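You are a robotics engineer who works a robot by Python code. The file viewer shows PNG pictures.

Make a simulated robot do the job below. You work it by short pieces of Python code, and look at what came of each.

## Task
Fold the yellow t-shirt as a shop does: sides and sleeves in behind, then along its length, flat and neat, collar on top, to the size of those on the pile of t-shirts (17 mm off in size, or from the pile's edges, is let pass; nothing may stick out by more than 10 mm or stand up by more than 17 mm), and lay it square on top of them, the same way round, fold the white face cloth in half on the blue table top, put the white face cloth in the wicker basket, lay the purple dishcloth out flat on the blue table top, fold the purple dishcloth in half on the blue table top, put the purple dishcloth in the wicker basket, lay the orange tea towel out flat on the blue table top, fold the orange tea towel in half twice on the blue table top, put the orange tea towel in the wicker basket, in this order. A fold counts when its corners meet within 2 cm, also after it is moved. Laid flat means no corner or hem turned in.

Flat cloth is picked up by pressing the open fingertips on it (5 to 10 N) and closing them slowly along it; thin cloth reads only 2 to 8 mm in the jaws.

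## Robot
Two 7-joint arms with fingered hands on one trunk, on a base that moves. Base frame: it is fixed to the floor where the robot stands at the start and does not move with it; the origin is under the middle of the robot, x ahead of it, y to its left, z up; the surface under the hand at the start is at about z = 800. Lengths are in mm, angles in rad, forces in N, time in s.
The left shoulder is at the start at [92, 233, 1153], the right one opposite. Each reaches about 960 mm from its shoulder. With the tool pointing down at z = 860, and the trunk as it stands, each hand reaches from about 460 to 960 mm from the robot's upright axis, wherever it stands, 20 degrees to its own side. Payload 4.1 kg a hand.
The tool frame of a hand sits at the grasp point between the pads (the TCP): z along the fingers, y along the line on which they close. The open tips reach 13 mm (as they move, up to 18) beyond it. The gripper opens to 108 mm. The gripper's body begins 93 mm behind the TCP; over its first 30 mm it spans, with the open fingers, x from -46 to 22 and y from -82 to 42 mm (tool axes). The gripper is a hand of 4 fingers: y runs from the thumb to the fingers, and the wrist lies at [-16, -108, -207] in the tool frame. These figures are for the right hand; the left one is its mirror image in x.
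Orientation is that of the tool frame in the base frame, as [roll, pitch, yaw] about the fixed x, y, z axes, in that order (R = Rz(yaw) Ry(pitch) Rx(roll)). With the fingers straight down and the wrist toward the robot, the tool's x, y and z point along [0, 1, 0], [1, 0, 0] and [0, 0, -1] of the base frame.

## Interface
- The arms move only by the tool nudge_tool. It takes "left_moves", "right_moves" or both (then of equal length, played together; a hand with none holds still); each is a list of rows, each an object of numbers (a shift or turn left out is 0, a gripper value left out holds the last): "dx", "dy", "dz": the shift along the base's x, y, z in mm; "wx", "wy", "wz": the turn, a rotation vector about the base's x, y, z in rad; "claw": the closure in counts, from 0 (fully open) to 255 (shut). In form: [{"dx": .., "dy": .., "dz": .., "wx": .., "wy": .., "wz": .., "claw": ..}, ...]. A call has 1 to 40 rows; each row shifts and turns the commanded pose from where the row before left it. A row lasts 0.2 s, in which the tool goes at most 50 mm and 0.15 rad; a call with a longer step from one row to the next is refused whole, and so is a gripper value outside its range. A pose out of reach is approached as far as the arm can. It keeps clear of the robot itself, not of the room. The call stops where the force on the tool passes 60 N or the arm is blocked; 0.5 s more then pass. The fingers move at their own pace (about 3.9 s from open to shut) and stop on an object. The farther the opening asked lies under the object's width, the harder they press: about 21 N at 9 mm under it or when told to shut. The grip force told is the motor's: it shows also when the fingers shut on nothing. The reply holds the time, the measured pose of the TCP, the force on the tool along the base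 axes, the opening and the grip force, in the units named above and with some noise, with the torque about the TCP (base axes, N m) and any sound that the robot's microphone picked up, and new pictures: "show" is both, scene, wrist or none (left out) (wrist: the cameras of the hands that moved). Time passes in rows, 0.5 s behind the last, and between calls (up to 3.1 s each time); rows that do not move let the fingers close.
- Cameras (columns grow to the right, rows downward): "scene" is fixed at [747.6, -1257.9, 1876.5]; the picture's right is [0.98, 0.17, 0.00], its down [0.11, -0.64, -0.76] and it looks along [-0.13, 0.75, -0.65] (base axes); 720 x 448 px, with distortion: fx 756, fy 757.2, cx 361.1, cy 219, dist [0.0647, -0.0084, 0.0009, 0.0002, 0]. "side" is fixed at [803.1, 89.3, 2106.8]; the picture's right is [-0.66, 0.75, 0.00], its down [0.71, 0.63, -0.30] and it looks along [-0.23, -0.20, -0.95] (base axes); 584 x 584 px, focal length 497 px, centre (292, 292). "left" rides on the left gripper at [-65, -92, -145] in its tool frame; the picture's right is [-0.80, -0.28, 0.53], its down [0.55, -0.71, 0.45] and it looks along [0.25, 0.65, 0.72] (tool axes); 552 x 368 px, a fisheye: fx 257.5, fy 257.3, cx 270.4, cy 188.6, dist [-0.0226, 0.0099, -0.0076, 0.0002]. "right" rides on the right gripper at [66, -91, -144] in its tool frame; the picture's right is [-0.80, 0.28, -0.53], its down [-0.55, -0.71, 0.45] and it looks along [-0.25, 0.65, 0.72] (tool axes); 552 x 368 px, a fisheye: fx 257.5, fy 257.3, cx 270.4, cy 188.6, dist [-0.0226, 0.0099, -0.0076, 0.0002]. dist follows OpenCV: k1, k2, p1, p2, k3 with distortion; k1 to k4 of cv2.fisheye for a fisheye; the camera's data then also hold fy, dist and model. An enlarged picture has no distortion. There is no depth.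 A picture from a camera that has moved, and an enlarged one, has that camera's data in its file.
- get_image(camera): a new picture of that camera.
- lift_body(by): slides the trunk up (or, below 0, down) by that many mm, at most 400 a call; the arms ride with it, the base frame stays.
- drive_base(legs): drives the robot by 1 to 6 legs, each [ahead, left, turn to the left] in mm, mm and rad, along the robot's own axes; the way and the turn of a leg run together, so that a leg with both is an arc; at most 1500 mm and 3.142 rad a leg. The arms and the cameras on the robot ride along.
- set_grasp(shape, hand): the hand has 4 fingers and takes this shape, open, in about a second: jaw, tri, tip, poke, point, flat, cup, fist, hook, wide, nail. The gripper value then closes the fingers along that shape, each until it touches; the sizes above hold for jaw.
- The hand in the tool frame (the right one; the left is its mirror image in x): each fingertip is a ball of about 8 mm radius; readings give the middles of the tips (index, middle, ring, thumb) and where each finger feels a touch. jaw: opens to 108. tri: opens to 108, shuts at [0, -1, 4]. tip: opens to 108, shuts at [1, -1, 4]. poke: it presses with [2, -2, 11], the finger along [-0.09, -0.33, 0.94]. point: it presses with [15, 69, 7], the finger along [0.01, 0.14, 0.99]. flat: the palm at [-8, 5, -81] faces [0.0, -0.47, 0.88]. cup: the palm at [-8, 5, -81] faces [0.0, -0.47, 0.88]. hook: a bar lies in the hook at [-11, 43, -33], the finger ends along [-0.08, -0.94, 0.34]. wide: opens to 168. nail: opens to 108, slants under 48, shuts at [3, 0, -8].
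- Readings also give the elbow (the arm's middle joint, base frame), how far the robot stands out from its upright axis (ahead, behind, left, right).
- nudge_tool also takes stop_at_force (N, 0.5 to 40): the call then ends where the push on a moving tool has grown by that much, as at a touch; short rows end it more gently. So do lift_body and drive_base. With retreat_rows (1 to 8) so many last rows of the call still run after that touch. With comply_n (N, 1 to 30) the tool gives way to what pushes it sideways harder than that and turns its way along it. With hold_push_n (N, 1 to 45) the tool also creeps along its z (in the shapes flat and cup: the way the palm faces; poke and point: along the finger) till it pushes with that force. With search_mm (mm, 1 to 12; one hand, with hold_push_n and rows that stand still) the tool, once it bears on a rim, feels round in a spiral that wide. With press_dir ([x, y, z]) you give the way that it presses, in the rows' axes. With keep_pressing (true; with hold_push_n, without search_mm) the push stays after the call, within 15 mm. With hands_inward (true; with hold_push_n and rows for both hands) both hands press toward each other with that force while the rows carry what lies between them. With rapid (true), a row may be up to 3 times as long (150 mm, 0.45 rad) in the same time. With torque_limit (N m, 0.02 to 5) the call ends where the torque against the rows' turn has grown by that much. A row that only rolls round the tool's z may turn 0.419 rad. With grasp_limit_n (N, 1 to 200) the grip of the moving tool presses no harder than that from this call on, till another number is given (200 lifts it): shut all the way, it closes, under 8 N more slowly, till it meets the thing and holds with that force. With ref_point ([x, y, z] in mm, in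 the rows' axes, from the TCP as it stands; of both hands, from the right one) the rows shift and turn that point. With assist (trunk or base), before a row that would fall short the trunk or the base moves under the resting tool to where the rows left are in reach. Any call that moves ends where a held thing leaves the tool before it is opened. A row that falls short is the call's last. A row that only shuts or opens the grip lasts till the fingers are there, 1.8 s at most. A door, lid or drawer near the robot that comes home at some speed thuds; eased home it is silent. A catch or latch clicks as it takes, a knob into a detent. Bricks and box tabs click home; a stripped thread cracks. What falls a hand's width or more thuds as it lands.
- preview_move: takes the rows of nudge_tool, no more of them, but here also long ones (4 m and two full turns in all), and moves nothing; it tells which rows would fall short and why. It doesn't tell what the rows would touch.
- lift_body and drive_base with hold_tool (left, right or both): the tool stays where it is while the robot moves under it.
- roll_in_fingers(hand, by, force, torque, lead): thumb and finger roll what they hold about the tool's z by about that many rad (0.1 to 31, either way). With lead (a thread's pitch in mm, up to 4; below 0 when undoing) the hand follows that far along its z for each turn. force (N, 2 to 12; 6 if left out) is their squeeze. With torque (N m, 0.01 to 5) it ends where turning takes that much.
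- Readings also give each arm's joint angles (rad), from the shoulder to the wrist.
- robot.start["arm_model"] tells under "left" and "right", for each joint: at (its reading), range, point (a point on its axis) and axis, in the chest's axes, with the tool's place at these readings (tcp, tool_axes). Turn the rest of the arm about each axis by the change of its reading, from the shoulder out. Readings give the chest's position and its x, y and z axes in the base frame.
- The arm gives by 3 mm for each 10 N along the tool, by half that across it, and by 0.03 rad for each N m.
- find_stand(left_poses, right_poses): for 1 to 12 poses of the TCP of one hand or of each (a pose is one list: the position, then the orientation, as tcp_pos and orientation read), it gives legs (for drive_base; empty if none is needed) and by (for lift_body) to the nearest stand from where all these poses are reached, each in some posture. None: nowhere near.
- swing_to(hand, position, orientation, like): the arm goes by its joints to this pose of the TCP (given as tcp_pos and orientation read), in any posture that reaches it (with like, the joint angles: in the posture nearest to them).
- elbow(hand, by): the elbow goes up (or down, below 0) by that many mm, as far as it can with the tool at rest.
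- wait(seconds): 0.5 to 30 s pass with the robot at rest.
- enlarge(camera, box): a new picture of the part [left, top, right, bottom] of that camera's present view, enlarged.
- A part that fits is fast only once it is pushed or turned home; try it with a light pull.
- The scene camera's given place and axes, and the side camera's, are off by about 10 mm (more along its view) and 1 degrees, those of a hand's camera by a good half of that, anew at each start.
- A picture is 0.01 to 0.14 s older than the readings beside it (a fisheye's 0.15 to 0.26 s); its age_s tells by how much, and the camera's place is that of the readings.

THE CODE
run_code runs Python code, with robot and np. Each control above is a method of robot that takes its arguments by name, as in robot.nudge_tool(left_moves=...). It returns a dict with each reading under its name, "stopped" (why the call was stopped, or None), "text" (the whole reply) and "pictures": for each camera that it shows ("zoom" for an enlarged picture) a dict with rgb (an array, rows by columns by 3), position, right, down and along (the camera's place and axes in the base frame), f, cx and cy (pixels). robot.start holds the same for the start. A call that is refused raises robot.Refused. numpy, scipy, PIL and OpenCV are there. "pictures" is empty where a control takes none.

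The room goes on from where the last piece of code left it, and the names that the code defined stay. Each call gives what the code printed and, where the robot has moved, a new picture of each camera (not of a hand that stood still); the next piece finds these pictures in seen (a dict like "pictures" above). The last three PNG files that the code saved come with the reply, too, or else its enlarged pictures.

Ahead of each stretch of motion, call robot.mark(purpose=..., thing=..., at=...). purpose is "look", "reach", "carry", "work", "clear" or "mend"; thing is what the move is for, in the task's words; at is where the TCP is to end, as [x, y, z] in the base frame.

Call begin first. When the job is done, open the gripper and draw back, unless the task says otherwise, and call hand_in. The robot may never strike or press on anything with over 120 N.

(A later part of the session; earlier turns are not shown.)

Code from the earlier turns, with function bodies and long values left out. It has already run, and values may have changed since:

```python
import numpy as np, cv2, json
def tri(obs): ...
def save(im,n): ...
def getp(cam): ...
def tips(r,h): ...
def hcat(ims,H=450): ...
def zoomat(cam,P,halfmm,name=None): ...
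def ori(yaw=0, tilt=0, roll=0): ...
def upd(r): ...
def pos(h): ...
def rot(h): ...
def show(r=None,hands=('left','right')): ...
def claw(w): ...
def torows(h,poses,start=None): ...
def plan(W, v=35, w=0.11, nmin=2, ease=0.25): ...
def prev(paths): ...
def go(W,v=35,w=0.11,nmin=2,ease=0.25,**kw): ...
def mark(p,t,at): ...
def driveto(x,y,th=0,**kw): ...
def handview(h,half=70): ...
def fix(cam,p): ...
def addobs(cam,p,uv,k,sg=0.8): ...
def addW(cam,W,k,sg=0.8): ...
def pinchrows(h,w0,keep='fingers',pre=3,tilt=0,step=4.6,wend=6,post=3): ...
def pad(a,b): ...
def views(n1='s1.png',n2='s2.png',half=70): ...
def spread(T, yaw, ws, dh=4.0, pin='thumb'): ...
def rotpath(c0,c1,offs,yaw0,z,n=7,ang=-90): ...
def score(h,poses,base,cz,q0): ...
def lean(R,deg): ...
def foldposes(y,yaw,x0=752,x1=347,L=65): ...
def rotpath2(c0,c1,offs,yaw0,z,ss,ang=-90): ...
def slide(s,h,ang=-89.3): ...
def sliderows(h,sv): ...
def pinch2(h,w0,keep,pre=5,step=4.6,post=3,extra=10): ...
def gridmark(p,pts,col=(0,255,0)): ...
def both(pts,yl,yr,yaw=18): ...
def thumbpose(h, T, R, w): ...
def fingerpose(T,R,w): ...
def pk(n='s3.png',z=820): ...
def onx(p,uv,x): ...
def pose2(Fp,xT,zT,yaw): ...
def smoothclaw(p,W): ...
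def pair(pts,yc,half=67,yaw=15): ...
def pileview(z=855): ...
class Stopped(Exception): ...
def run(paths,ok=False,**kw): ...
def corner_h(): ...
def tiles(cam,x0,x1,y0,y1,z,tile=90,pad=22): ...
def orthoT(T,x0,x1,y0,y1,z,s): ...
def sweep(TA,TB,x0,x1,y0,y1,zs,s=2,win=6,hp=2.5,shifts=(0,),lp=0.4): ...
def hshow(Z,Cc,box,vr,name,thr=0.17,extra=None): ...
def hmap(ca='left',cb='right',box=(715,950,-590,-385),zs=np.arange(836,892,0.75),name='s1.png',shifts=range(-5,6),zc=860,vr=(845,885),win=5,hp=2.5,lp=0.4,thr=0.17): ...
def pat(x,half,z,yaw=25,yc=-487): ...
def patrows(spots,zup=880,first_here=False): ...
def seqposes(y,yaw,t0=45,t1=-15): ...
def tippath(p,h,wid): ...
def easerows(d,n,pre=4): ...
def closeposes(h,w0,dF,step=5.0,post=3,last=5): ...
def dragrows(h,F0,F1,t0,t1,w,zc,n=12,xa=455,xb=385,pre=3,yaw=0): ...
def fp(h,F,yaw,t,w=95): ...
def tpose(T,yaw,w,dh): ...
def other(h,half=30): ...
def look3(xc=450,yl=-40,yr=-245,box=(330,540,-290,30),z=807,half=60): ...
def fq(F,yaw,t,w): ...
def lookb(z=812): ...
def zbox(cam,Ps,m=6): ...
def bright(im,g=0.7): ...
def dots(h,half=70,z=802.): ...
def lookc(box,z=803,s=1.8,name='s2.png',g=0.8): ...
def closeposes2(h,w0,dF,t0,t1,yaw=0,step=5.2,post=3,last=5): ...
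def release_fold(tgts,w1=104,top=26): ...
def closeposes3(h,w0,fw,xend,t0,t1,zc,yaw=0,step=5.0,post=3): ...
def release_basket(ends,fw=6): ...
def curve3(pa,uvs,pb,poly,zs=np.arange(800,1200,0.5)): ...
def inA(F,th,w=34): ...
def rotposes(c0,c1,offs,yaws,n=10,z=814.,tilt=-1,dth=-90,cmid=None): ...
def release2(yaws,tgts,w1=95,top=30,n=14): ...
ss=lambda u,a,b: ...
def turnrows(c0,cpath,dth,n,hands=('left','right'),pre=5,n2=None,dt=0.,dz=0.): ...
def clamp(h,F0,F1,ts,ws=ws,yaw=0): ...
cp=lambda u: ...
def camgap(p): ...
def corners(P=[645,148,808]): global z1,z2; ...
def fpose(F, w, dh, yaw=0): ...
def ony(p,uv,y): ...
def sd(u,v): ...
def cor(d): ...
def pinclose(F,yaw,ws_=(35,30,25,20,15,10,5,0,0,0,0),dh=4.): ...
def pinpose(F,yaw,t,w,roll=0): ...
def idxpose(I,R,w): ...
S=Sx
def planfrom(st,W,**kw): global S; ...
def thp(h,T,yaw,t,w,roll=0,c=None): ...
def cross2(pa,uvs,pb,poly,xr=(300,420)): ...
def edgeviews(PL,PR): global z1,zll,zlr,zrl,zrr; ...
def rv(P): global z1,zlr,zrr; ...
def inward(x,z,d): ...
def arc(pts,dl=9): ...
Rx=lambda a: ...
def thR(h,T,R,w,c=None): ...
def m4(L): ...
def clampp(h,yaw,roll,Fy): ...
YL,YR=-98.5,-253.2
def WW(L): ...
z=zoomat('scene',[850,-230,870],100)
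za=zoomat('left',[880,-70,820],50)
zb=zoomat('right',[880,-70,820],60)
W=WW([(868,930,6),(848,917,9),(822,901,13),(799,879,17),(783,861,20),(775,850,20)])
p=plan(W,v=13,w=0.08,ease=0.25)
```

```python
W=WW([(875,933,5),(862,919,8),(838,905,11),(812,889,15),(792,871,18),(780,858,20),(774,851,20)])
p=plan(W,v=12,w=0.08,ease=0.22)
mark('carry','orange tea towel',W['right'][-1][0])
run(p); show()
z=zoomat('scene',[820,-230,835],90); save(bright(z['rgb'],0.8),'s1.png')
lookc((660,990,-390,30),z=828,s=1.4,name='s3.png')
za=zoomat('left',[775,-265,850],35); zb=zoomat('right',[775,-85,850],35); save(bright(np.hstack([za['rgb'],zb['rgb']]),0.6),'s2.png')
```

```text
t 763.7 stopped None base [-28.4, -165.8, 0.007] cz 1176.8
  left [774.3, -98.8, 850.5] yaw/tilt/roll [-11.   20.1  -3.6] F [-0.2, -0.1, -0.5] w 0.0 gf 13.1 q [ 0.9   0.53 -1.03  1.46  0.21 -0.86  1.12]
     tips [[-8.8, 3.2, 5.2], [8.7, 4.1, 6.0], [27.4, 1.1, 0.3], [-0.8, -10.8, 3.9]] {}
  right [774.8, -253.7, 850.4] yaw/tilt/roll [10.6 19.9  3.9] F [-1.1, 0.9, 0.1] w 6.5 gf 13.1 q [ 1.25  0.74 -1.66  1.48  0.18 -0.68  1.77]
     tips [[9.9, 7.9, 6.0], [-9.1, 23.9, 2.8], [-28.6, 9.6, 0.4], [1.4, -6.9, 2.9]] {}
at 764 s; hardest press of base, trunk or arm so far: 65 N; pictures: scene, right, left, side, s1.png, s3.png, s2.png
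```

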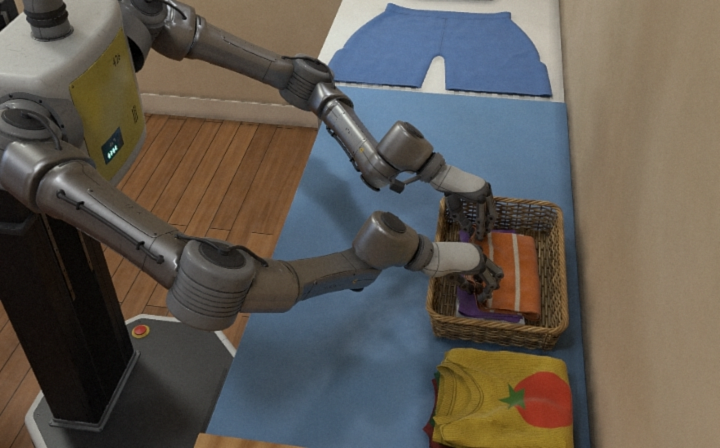

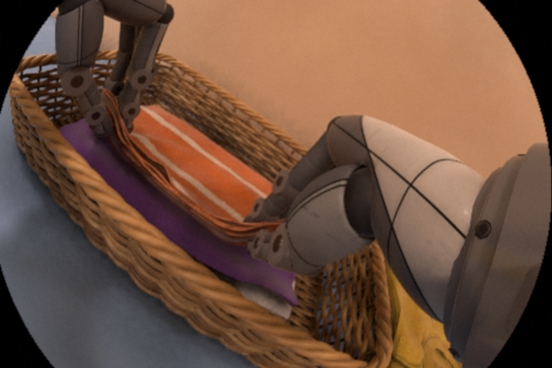

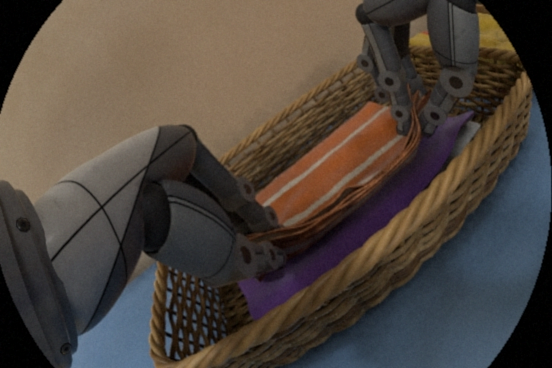

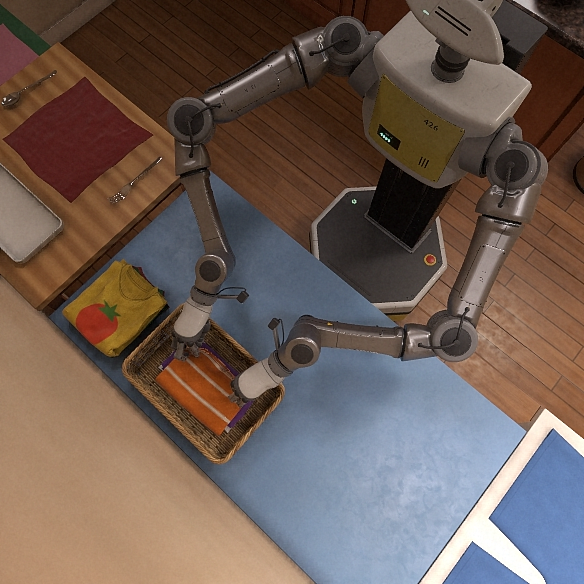

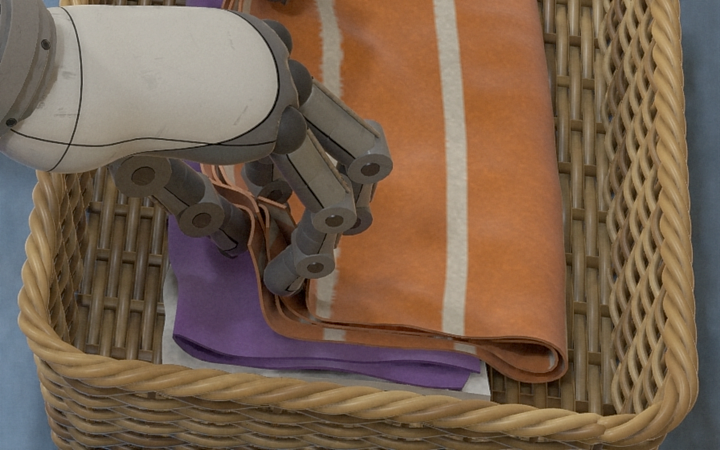

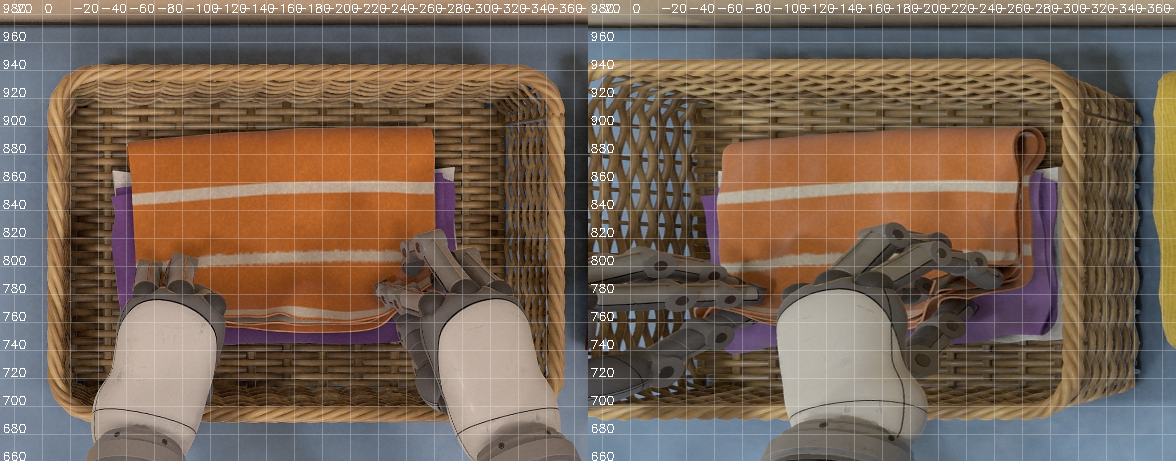

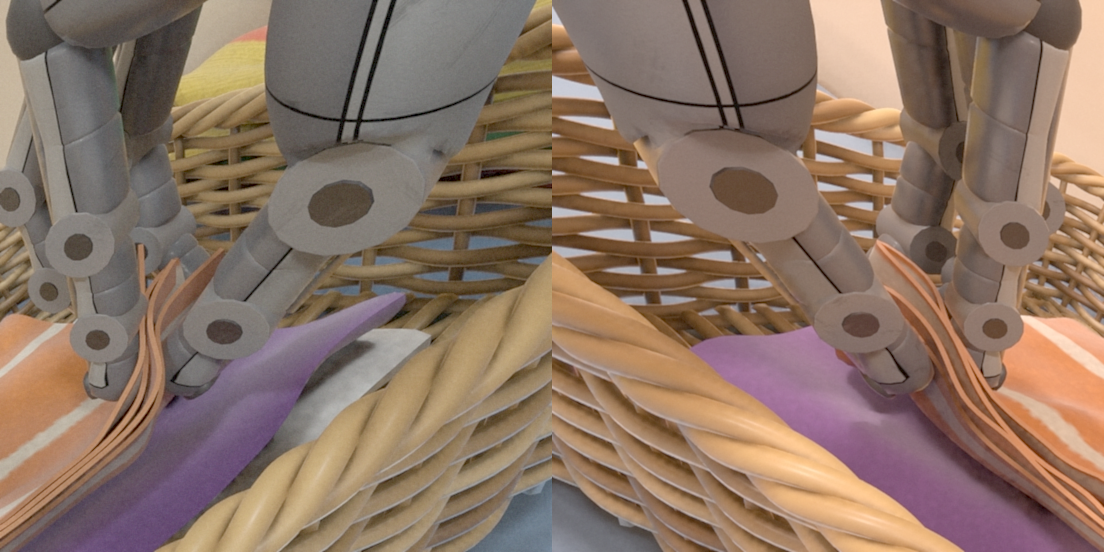

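```python
TL=tips(S,'left')[3]; TR=tips(S,'right')[3]; print(TL,TR)
def thR2(h,T,R,w,c):
    tx=np.interp(w,[3,24,58],[0.5,-1.3,-4.0])*(1 if h=='right' else -1)
    return (np.array(T,float)-R@[tx,-(w/2+8),3.3],R,c)
p={'left':[],'right':[]}
for wc,w,dx,dz,t in [(16,None,0,0,20),(20,7,-3,0,19),(25,12,-7,0,17),(30,17,-12,1,14),(32,23,-18,3,10),(32,28,-24,8,7),(32,32,-28,17,5),(32,32,-29,31,4),(32,32,-28,44,4),(32,32,-27,50,4)]:
    for h,T,yaw,ro in (('left',TL,-11,-3.5),('right',TR,11,4)):
        R=ori(yaw,t,ro)
        if w is None: p[h].append((pos(h),R,claw(wc))); continue
        k=1.0 if h=='right' else 0.93
        p[h].append(thR2(h,T+[dx*k,dx*k*np.tan(np.radians(yaw)),dz+(0 if h=='right' else 1.5)],R,w,claw(wc)))
for h in p: print(np.round([a[0] for a in p[h]]).tolist())
print(camgap(p))
mark('clear','orange tea towel',p['right'][-1][0])
run(p); show()
z1=zoomat('scene',[765,-280,838],40); save(bright(z1['rgb'],0.8),'s1.png')
lookc((660,990,-390,30),z=828,s=1.4,name='s3.png')
zlr=zoomat('left',[758,-275,842],35); zb=zoomat('right',[755,-75,842],40); save(bright(np.hstack([zlr['rgb'],zb['rgb']]),0.6),'s2.png')
```

```text
[765.44230468 -98.13943845 843.17914677] [ 769.06825145 -253.15071703  845.41749593]
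[[774.0, -99.0, 850.0], [772.0, -99.0, 852.0], [771.0, -99.0, 852.0], [769.0, -99.0, 853.0], [767.0, -99.0, 854.0], [764.0, -99.0, 859.0], [762.0, -99.0, 867.0], [761.0, -99.0, 881.0], [762.0, -99.0, 894.0], [763.0, -99.0, 900.0]]
[[775.0, -254.0, 850.0], [776.0, -252.0, 852.0], [774.0, -252.0, 853.0], [772.0, -252.0, 854.0], [769.0, -252.0, 855.0], [766.0, -252.0, 859.0], [764.0, -252.0, 868.0], [763.0, -253.0, 882.0], [764.0, -252.0, 895.0], [765.0, -252.0, 901.0]]
[97. 95. 93. 91. 87. 85. 83. 83. 82. 82.]
t 766.4 stopped None base [-28.4, -165.8, 0.007] cz 1176.4
  left [763.6, -99.3, 900.2] yaw/tilt/roll [-10.6   4.1  -3.5] F [-0.3, 0.6, -0.2] w 32.0 gf 0.1 q [ 1.1   0.57 -1.04  1.48  0.68 -1.12  0.97]
     tips [[-9.3, 23.6, 4.3], [9.6, 23.7, 3.6], [27.2, 23.5, -0.5], [1.7, -23.5, 2.6]] {}
  right [765.1, -251.5, 900.8] yaw/tilt/roll [11.1  3.9  4.2] F [0.2, -1.0, -1.8] w 32.6 gf 0.1 q [ 1.56  0.75 -1.85  1.53  0.88 -0.64  1.46]
     tips [[7.6, 23.2, 3.8], [-9.5, 22.9, 4.7], [-27.7, 23.9, 0.2], [-1.7, -24.8, 2.7]] {}
at 766 s; hardest press of base, trunk or arm so far: 65 N; pictures: scene, right, left, side, s1.png, s3.png, s2.png
```

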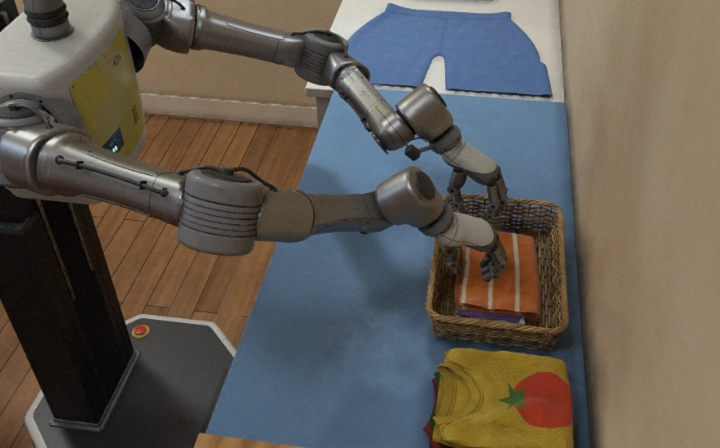

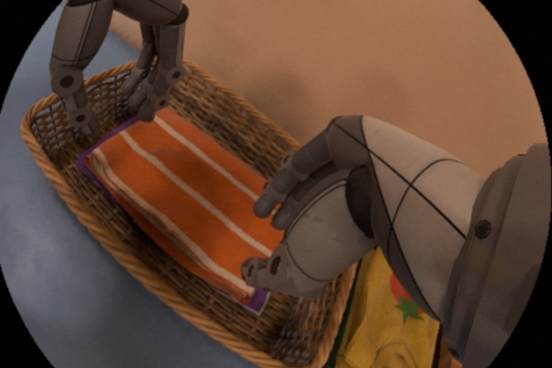

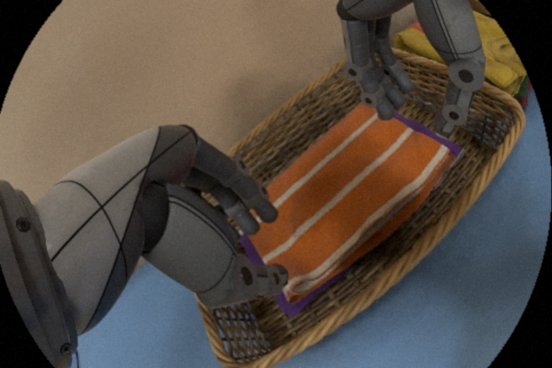

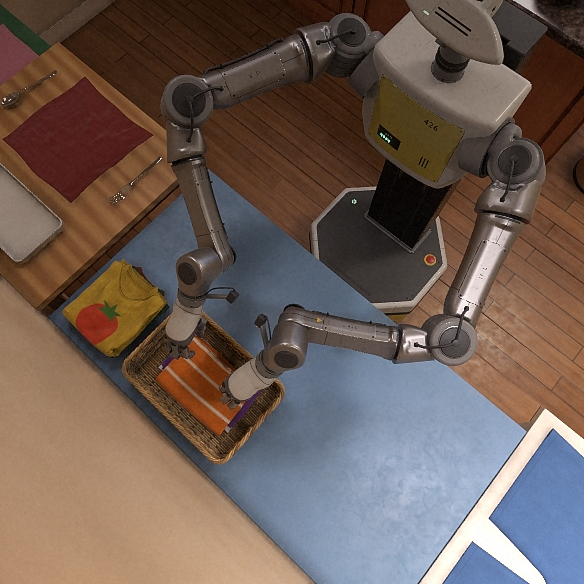

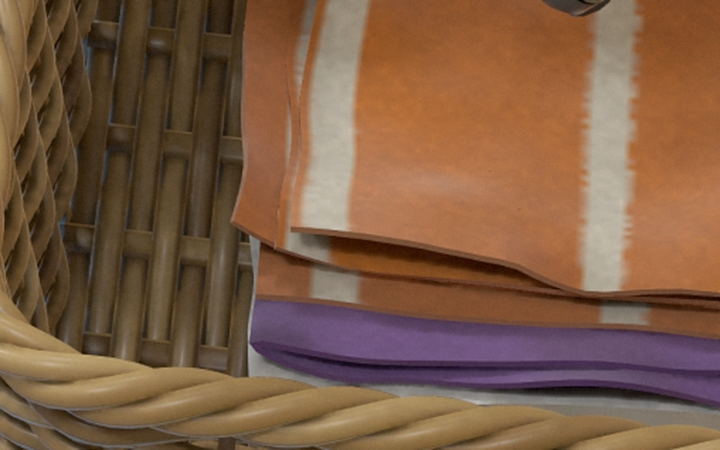

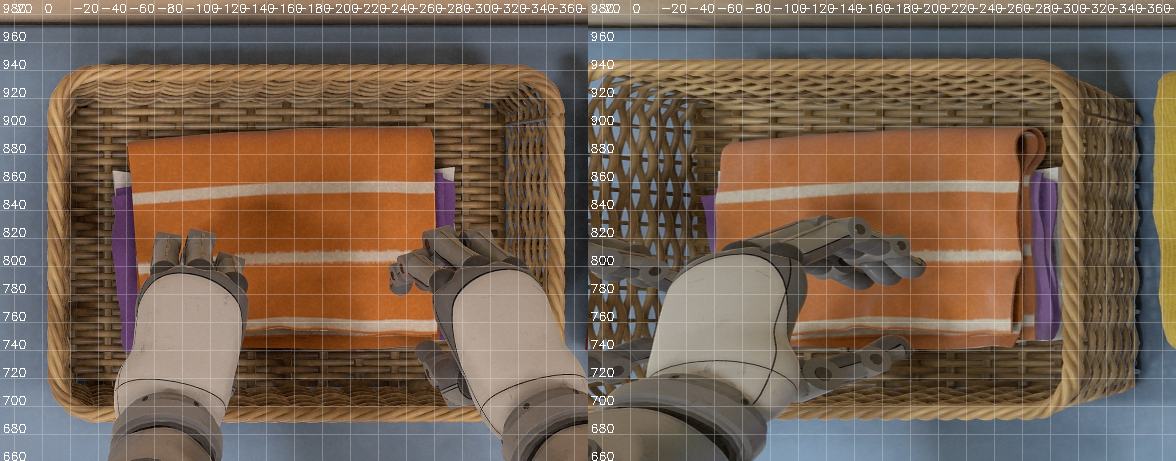

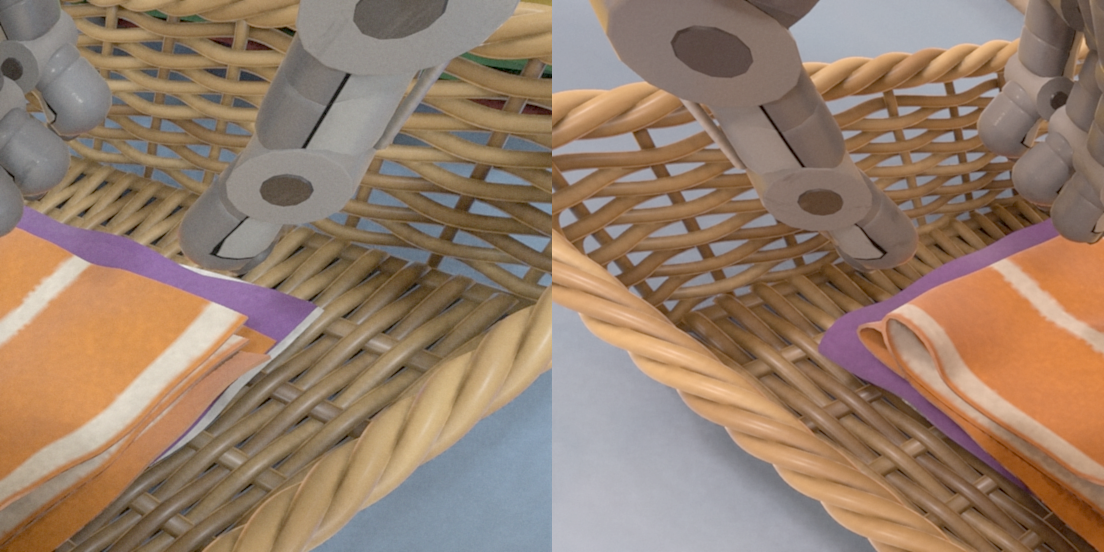

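```python
z1=zoomat('scene',[752,-278,832],24); zlr=zoomat('left',[748,-276,832],20); zrr=zoomat('right',[748,-276,832],22)
save(bright(z1['rgb'],0.8),'s1.png'); save(bright(np.hstack([zlr['rgb'],zrr['rgb']]),0.6),'s2.png')
```

```text
at 766 s; hardest press of base, trunk or arm so far: 65 N; pictures: s1.png, s2.png
```

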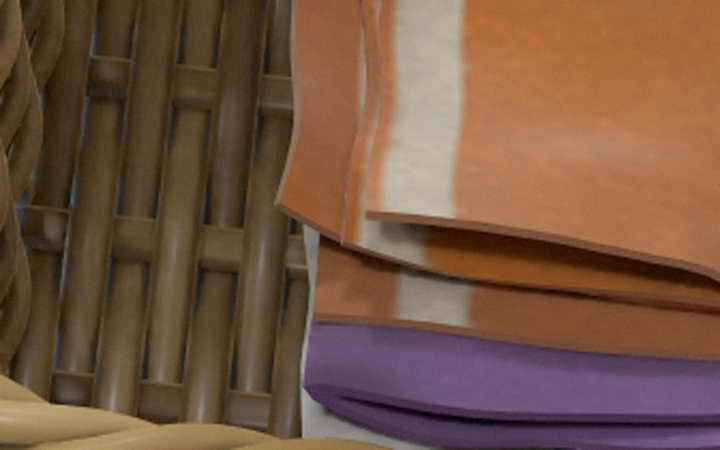

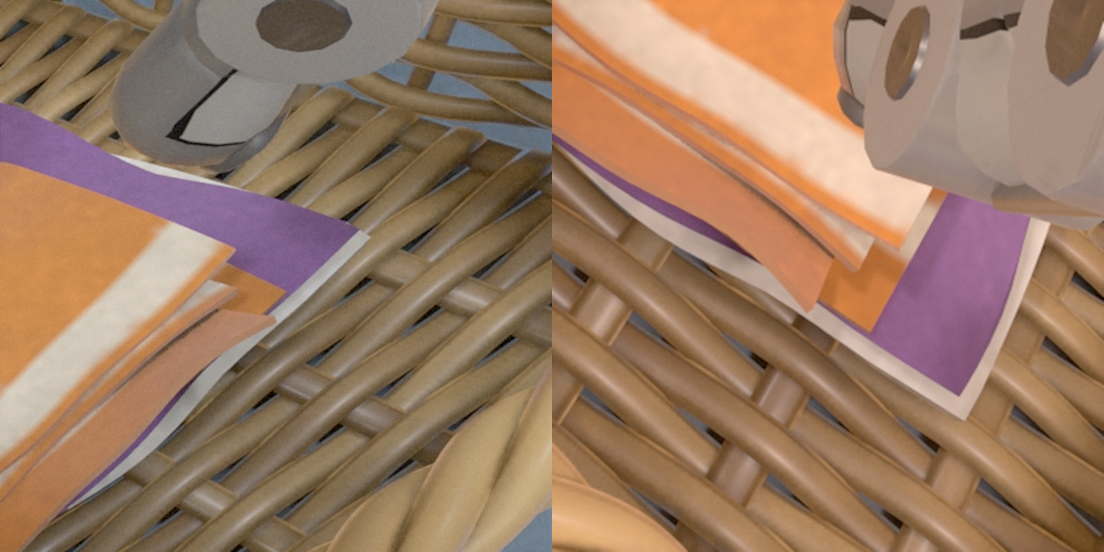

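```python
o={}
for k,a,b,c in [('B1',(366,215),(236,248),(901,246)),('T1',(342,243),(239,290),(857,270)),('T2',(275,205),(277,319),(808,313)),('B2',(313,321),(286,291),(870,332))]:
    X,e=tri([(z1,a),(zlr,b),(zrr,(c[0]-552,c[1]))]); o[k]=X; print(k,X.round(1),np.round(e,1), tri([(z1,a),(zlr,b)])[0].round(1))
ks=list(o); print({a+b:round(float(np.linalg.norm(o[a]-o[b])),1) for i,a in enumerate(ks) for b in ks[i+1:]})
```

```text
B1 [ 752.4 -280.3  835.5] [0.5 0.5 0.7] [ 752.5 -279.7  835.3]
T1 [ 749.9 -278.6  828.4] [0.6 0.5 0.8] [ 750.1 -278.   828.3]
T2 [ 741.6 -275.4  830.2] [0.6 0.5 0.9] [ 741.9 -274.9  830.2]
B2 [ 747.5 -285.6  822.3] [0.5 0.5 0.8] [ 747.7 -285.1  822.2]
{'B1T1': 7.6, 'B1T2': 12.9, 'B1B2': 15.0, 'T1T2': 9.0, 'T1B2': 9.7, 'T2B2': 14.2}
at 766 s; hardest press of base, trunk or arm so far: 65 N; pictures: none, as the robot has not moved
```

```python
W={'left':[([752,-96,950],ori(-11,4,-3),0),([680,-72,995],ori(-12,6,-2)),([570,-40,1005],ori(-13,10,0))],
   'right':[([753,-255,950],ori(11,4,3),0),([680,-272,995],ori(12,6,2)),([570,-295,1005],ori(13,10,0))]}
p=plan(W,v=24,w=0.08,ease=0.25); prev(p); print(camgap(p))
mark('clear','orange tea towel',W['right'][-1][0])
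run(p); r=robot.wait(seconds=2); upd(r); show()
z=zoomat('scene',[820,-180,830],130); save(bright(z['rgb'],0.8),'s1.png')
z=zoomat('scene',[830,-480,850],130); save(bright(z['rgb'],0.8),'s2.png')
lookc((660,990,-640,30),z=830,s=0.85,name='s3.png')
```

```text
rows 15 every row is in reach
left fingertips at the last pose, as now bent (base frame): [[591.0, -55.0, 1005.0], [595.0, -37.0, 1005.0], [599.0, -20.0, 1009.0], [547.0, -34.0, 998.0]]
right fingertips at the last pose, as now bent (base frame): [[592.0, -282.0, 1005.0], [594.0, -299.0, 1005.0], [599.0, -317.0, 1009.0], [547.0, -303.0, 998.0]]
[ 81.  81.  82.  84.  91. 102. 114. 125. 135. 145. 155. 165. 172. 177.
 179.]
t 771.8 stopped None base [-28.4, -165.8, 0.007] cz 1176.1
  left [569.8, -40.6, 1005.0] yaw/tilt/roll [-12.9   9.6   0. ] F [0.4, 0.8, 0.9] w 103.7 gf 0.0 q [ 0.97  0.93 -0.93  2.34  0.63 -1.5   1.22]
     tips [[-8.4, 61.2, 3.2], [8.7, 61.8, 5.2], [28.3, 62.1, 1.1], [7.4, -60.9, 2.0]] {}
  right [569.6, -295.1, 1005.1] yaw/tilt/roll [13.1 10.1  0. ] F [0.4, -1.0, -1.8] w 103.4 gf 0.1 q [ 1.68  1.17 -1.85  2.36  0.56 -1.03  1.76]
     tips [[8.6, 60.3, 4.6], [-9.0, 62.3, 3.8], [-27.5, 61.5, -0.2], [-7.1, -60.9, 2.2]] {}
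at 772 s; hardest press of base, trunk or arm so far: 65 N; pictures: scene, right, left, side, s1.png, s2.png, s3.png
```

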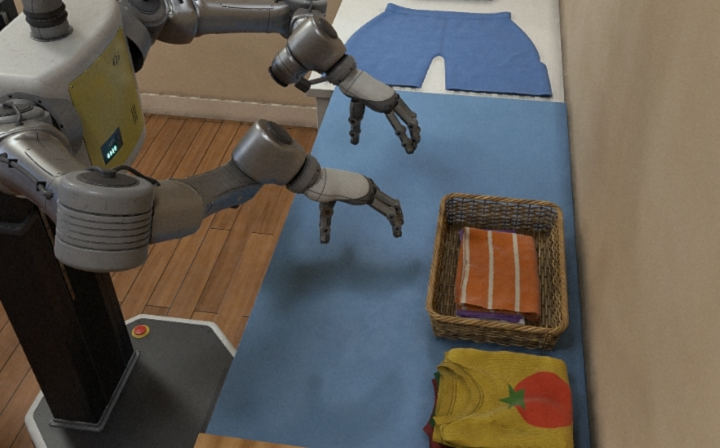

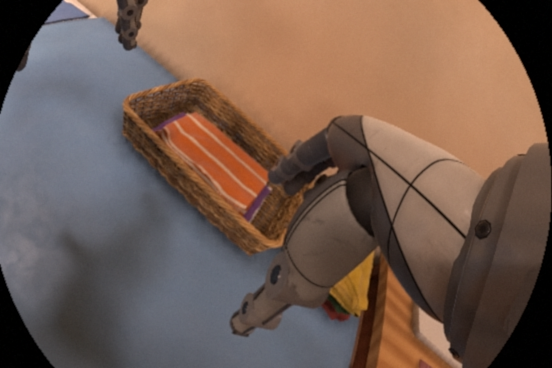

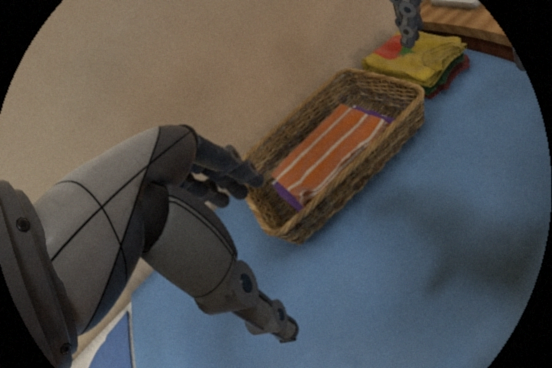

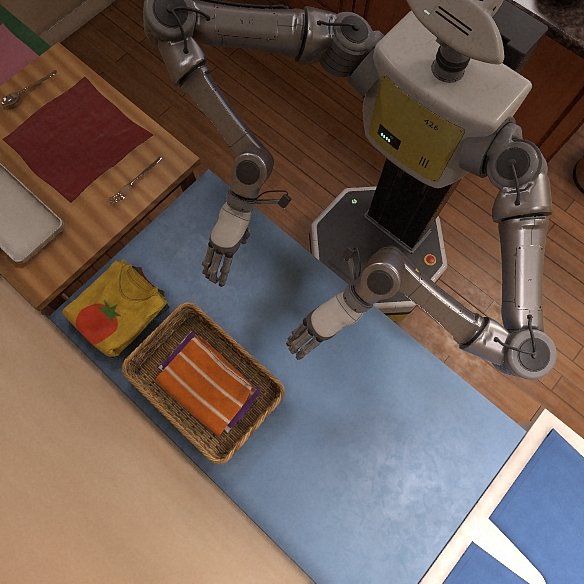

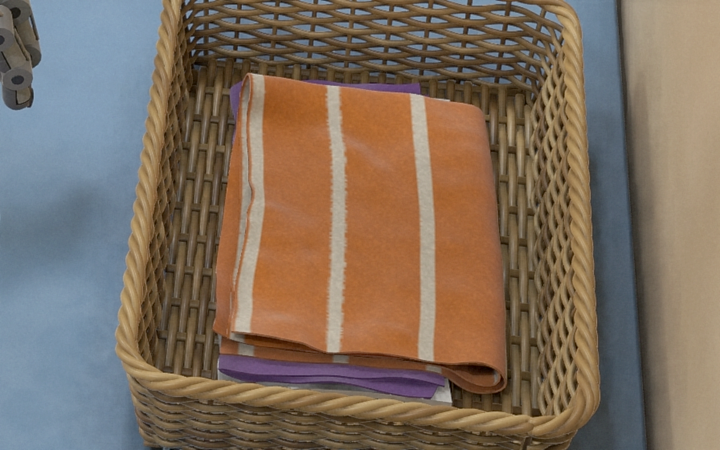

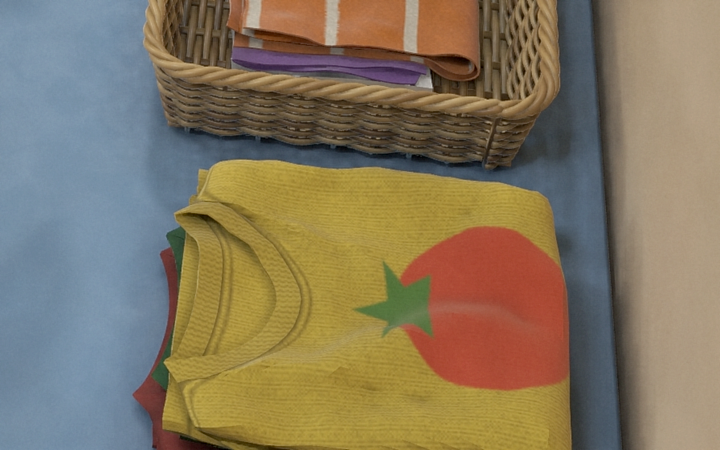

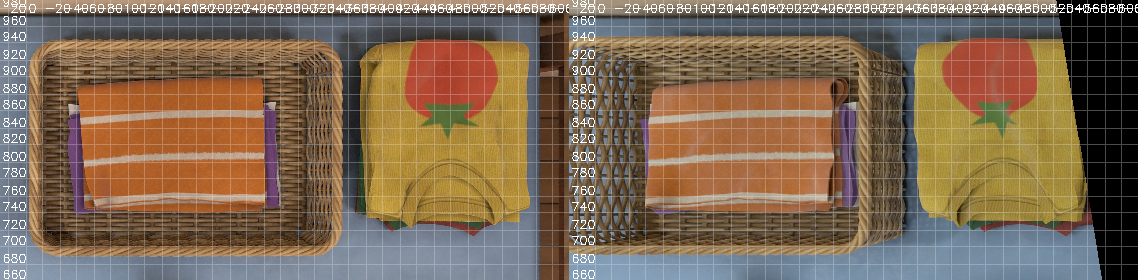

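```python
a=zoomat('side',[858,-55,820],32); b=zoomat('side',[860,-290,820],32); c=zoomat('scene',[860,-292,818],26)
save(bright(hcat([a['rgb'],b['rgb'],c['rgb']]),0.75),'s1.png')
a=zoomat('side',[828,-485,850],150); b=zoomat('left',[800,-470,845],130)
save(bright(hcat([a['rgb'],b['rgb']]),0.7),'s2.png')
st=robot.start['pictures']; print(list(st))
s0=st['side']['rgb'] if 'side' in st else None
now=getp('side')['rgb']
save(np.hstack([s0,now]) if s0 is not None else np.hstack([st['scene']['rgb'],getp('scene')['rgb']]),'s3.png')
```

```text
['scene', 'right', 'left', 'side']
at 772 s; hardest press of base, trunk or arm so far: 65 N; pictures: s1.png, s2.png, s3.png
```

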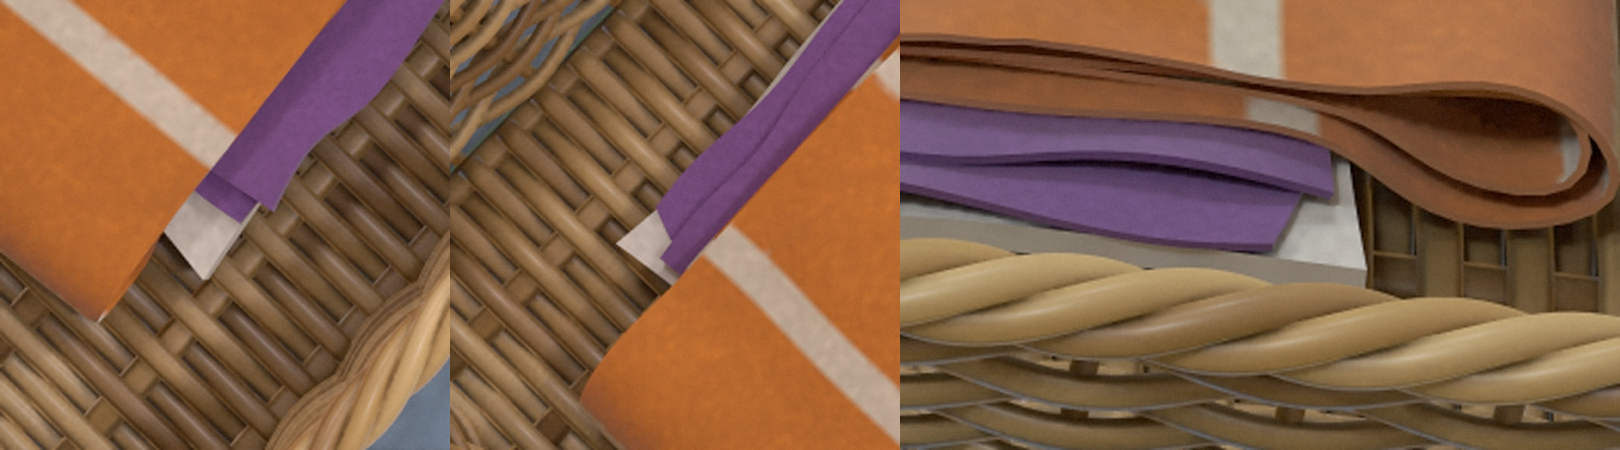

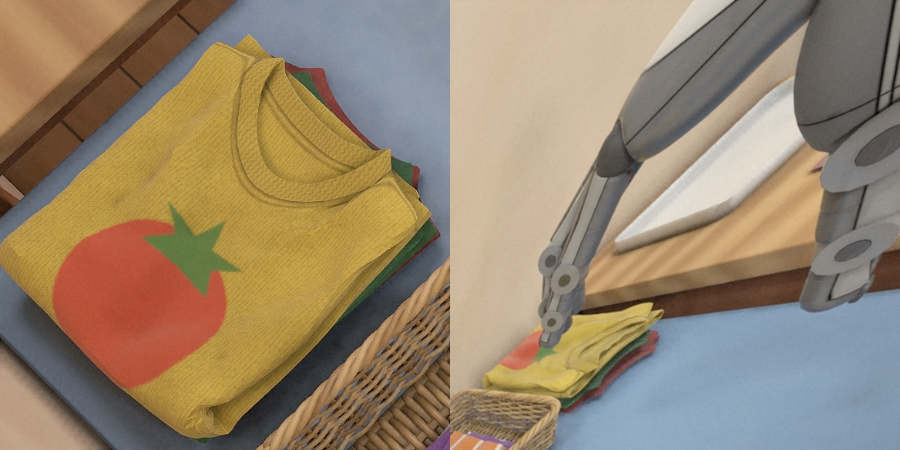

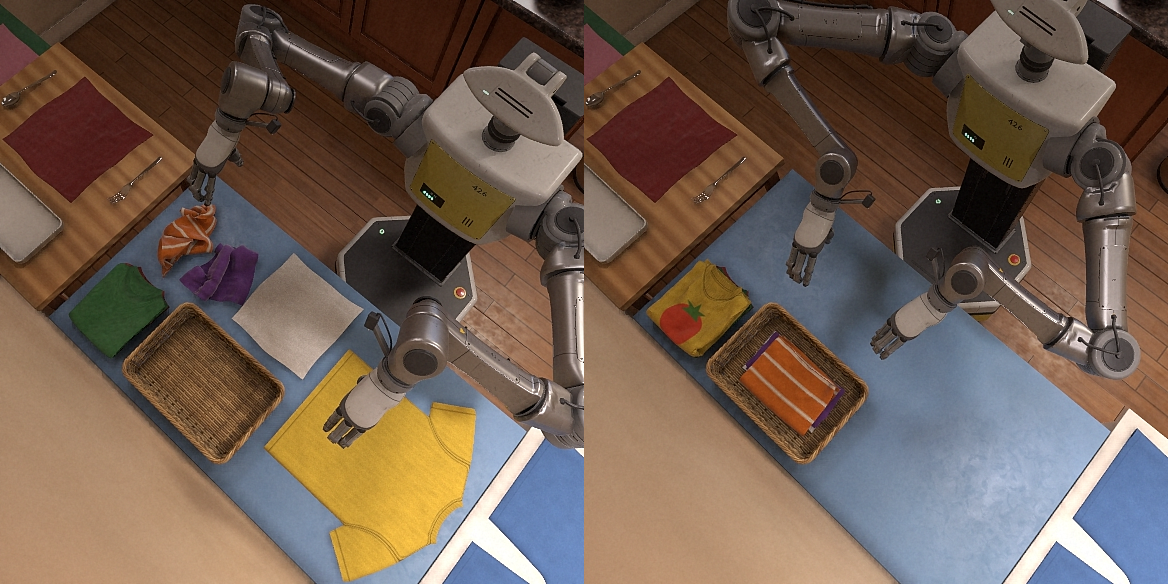

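Request:
hand_in()

```text
Handed in.
```

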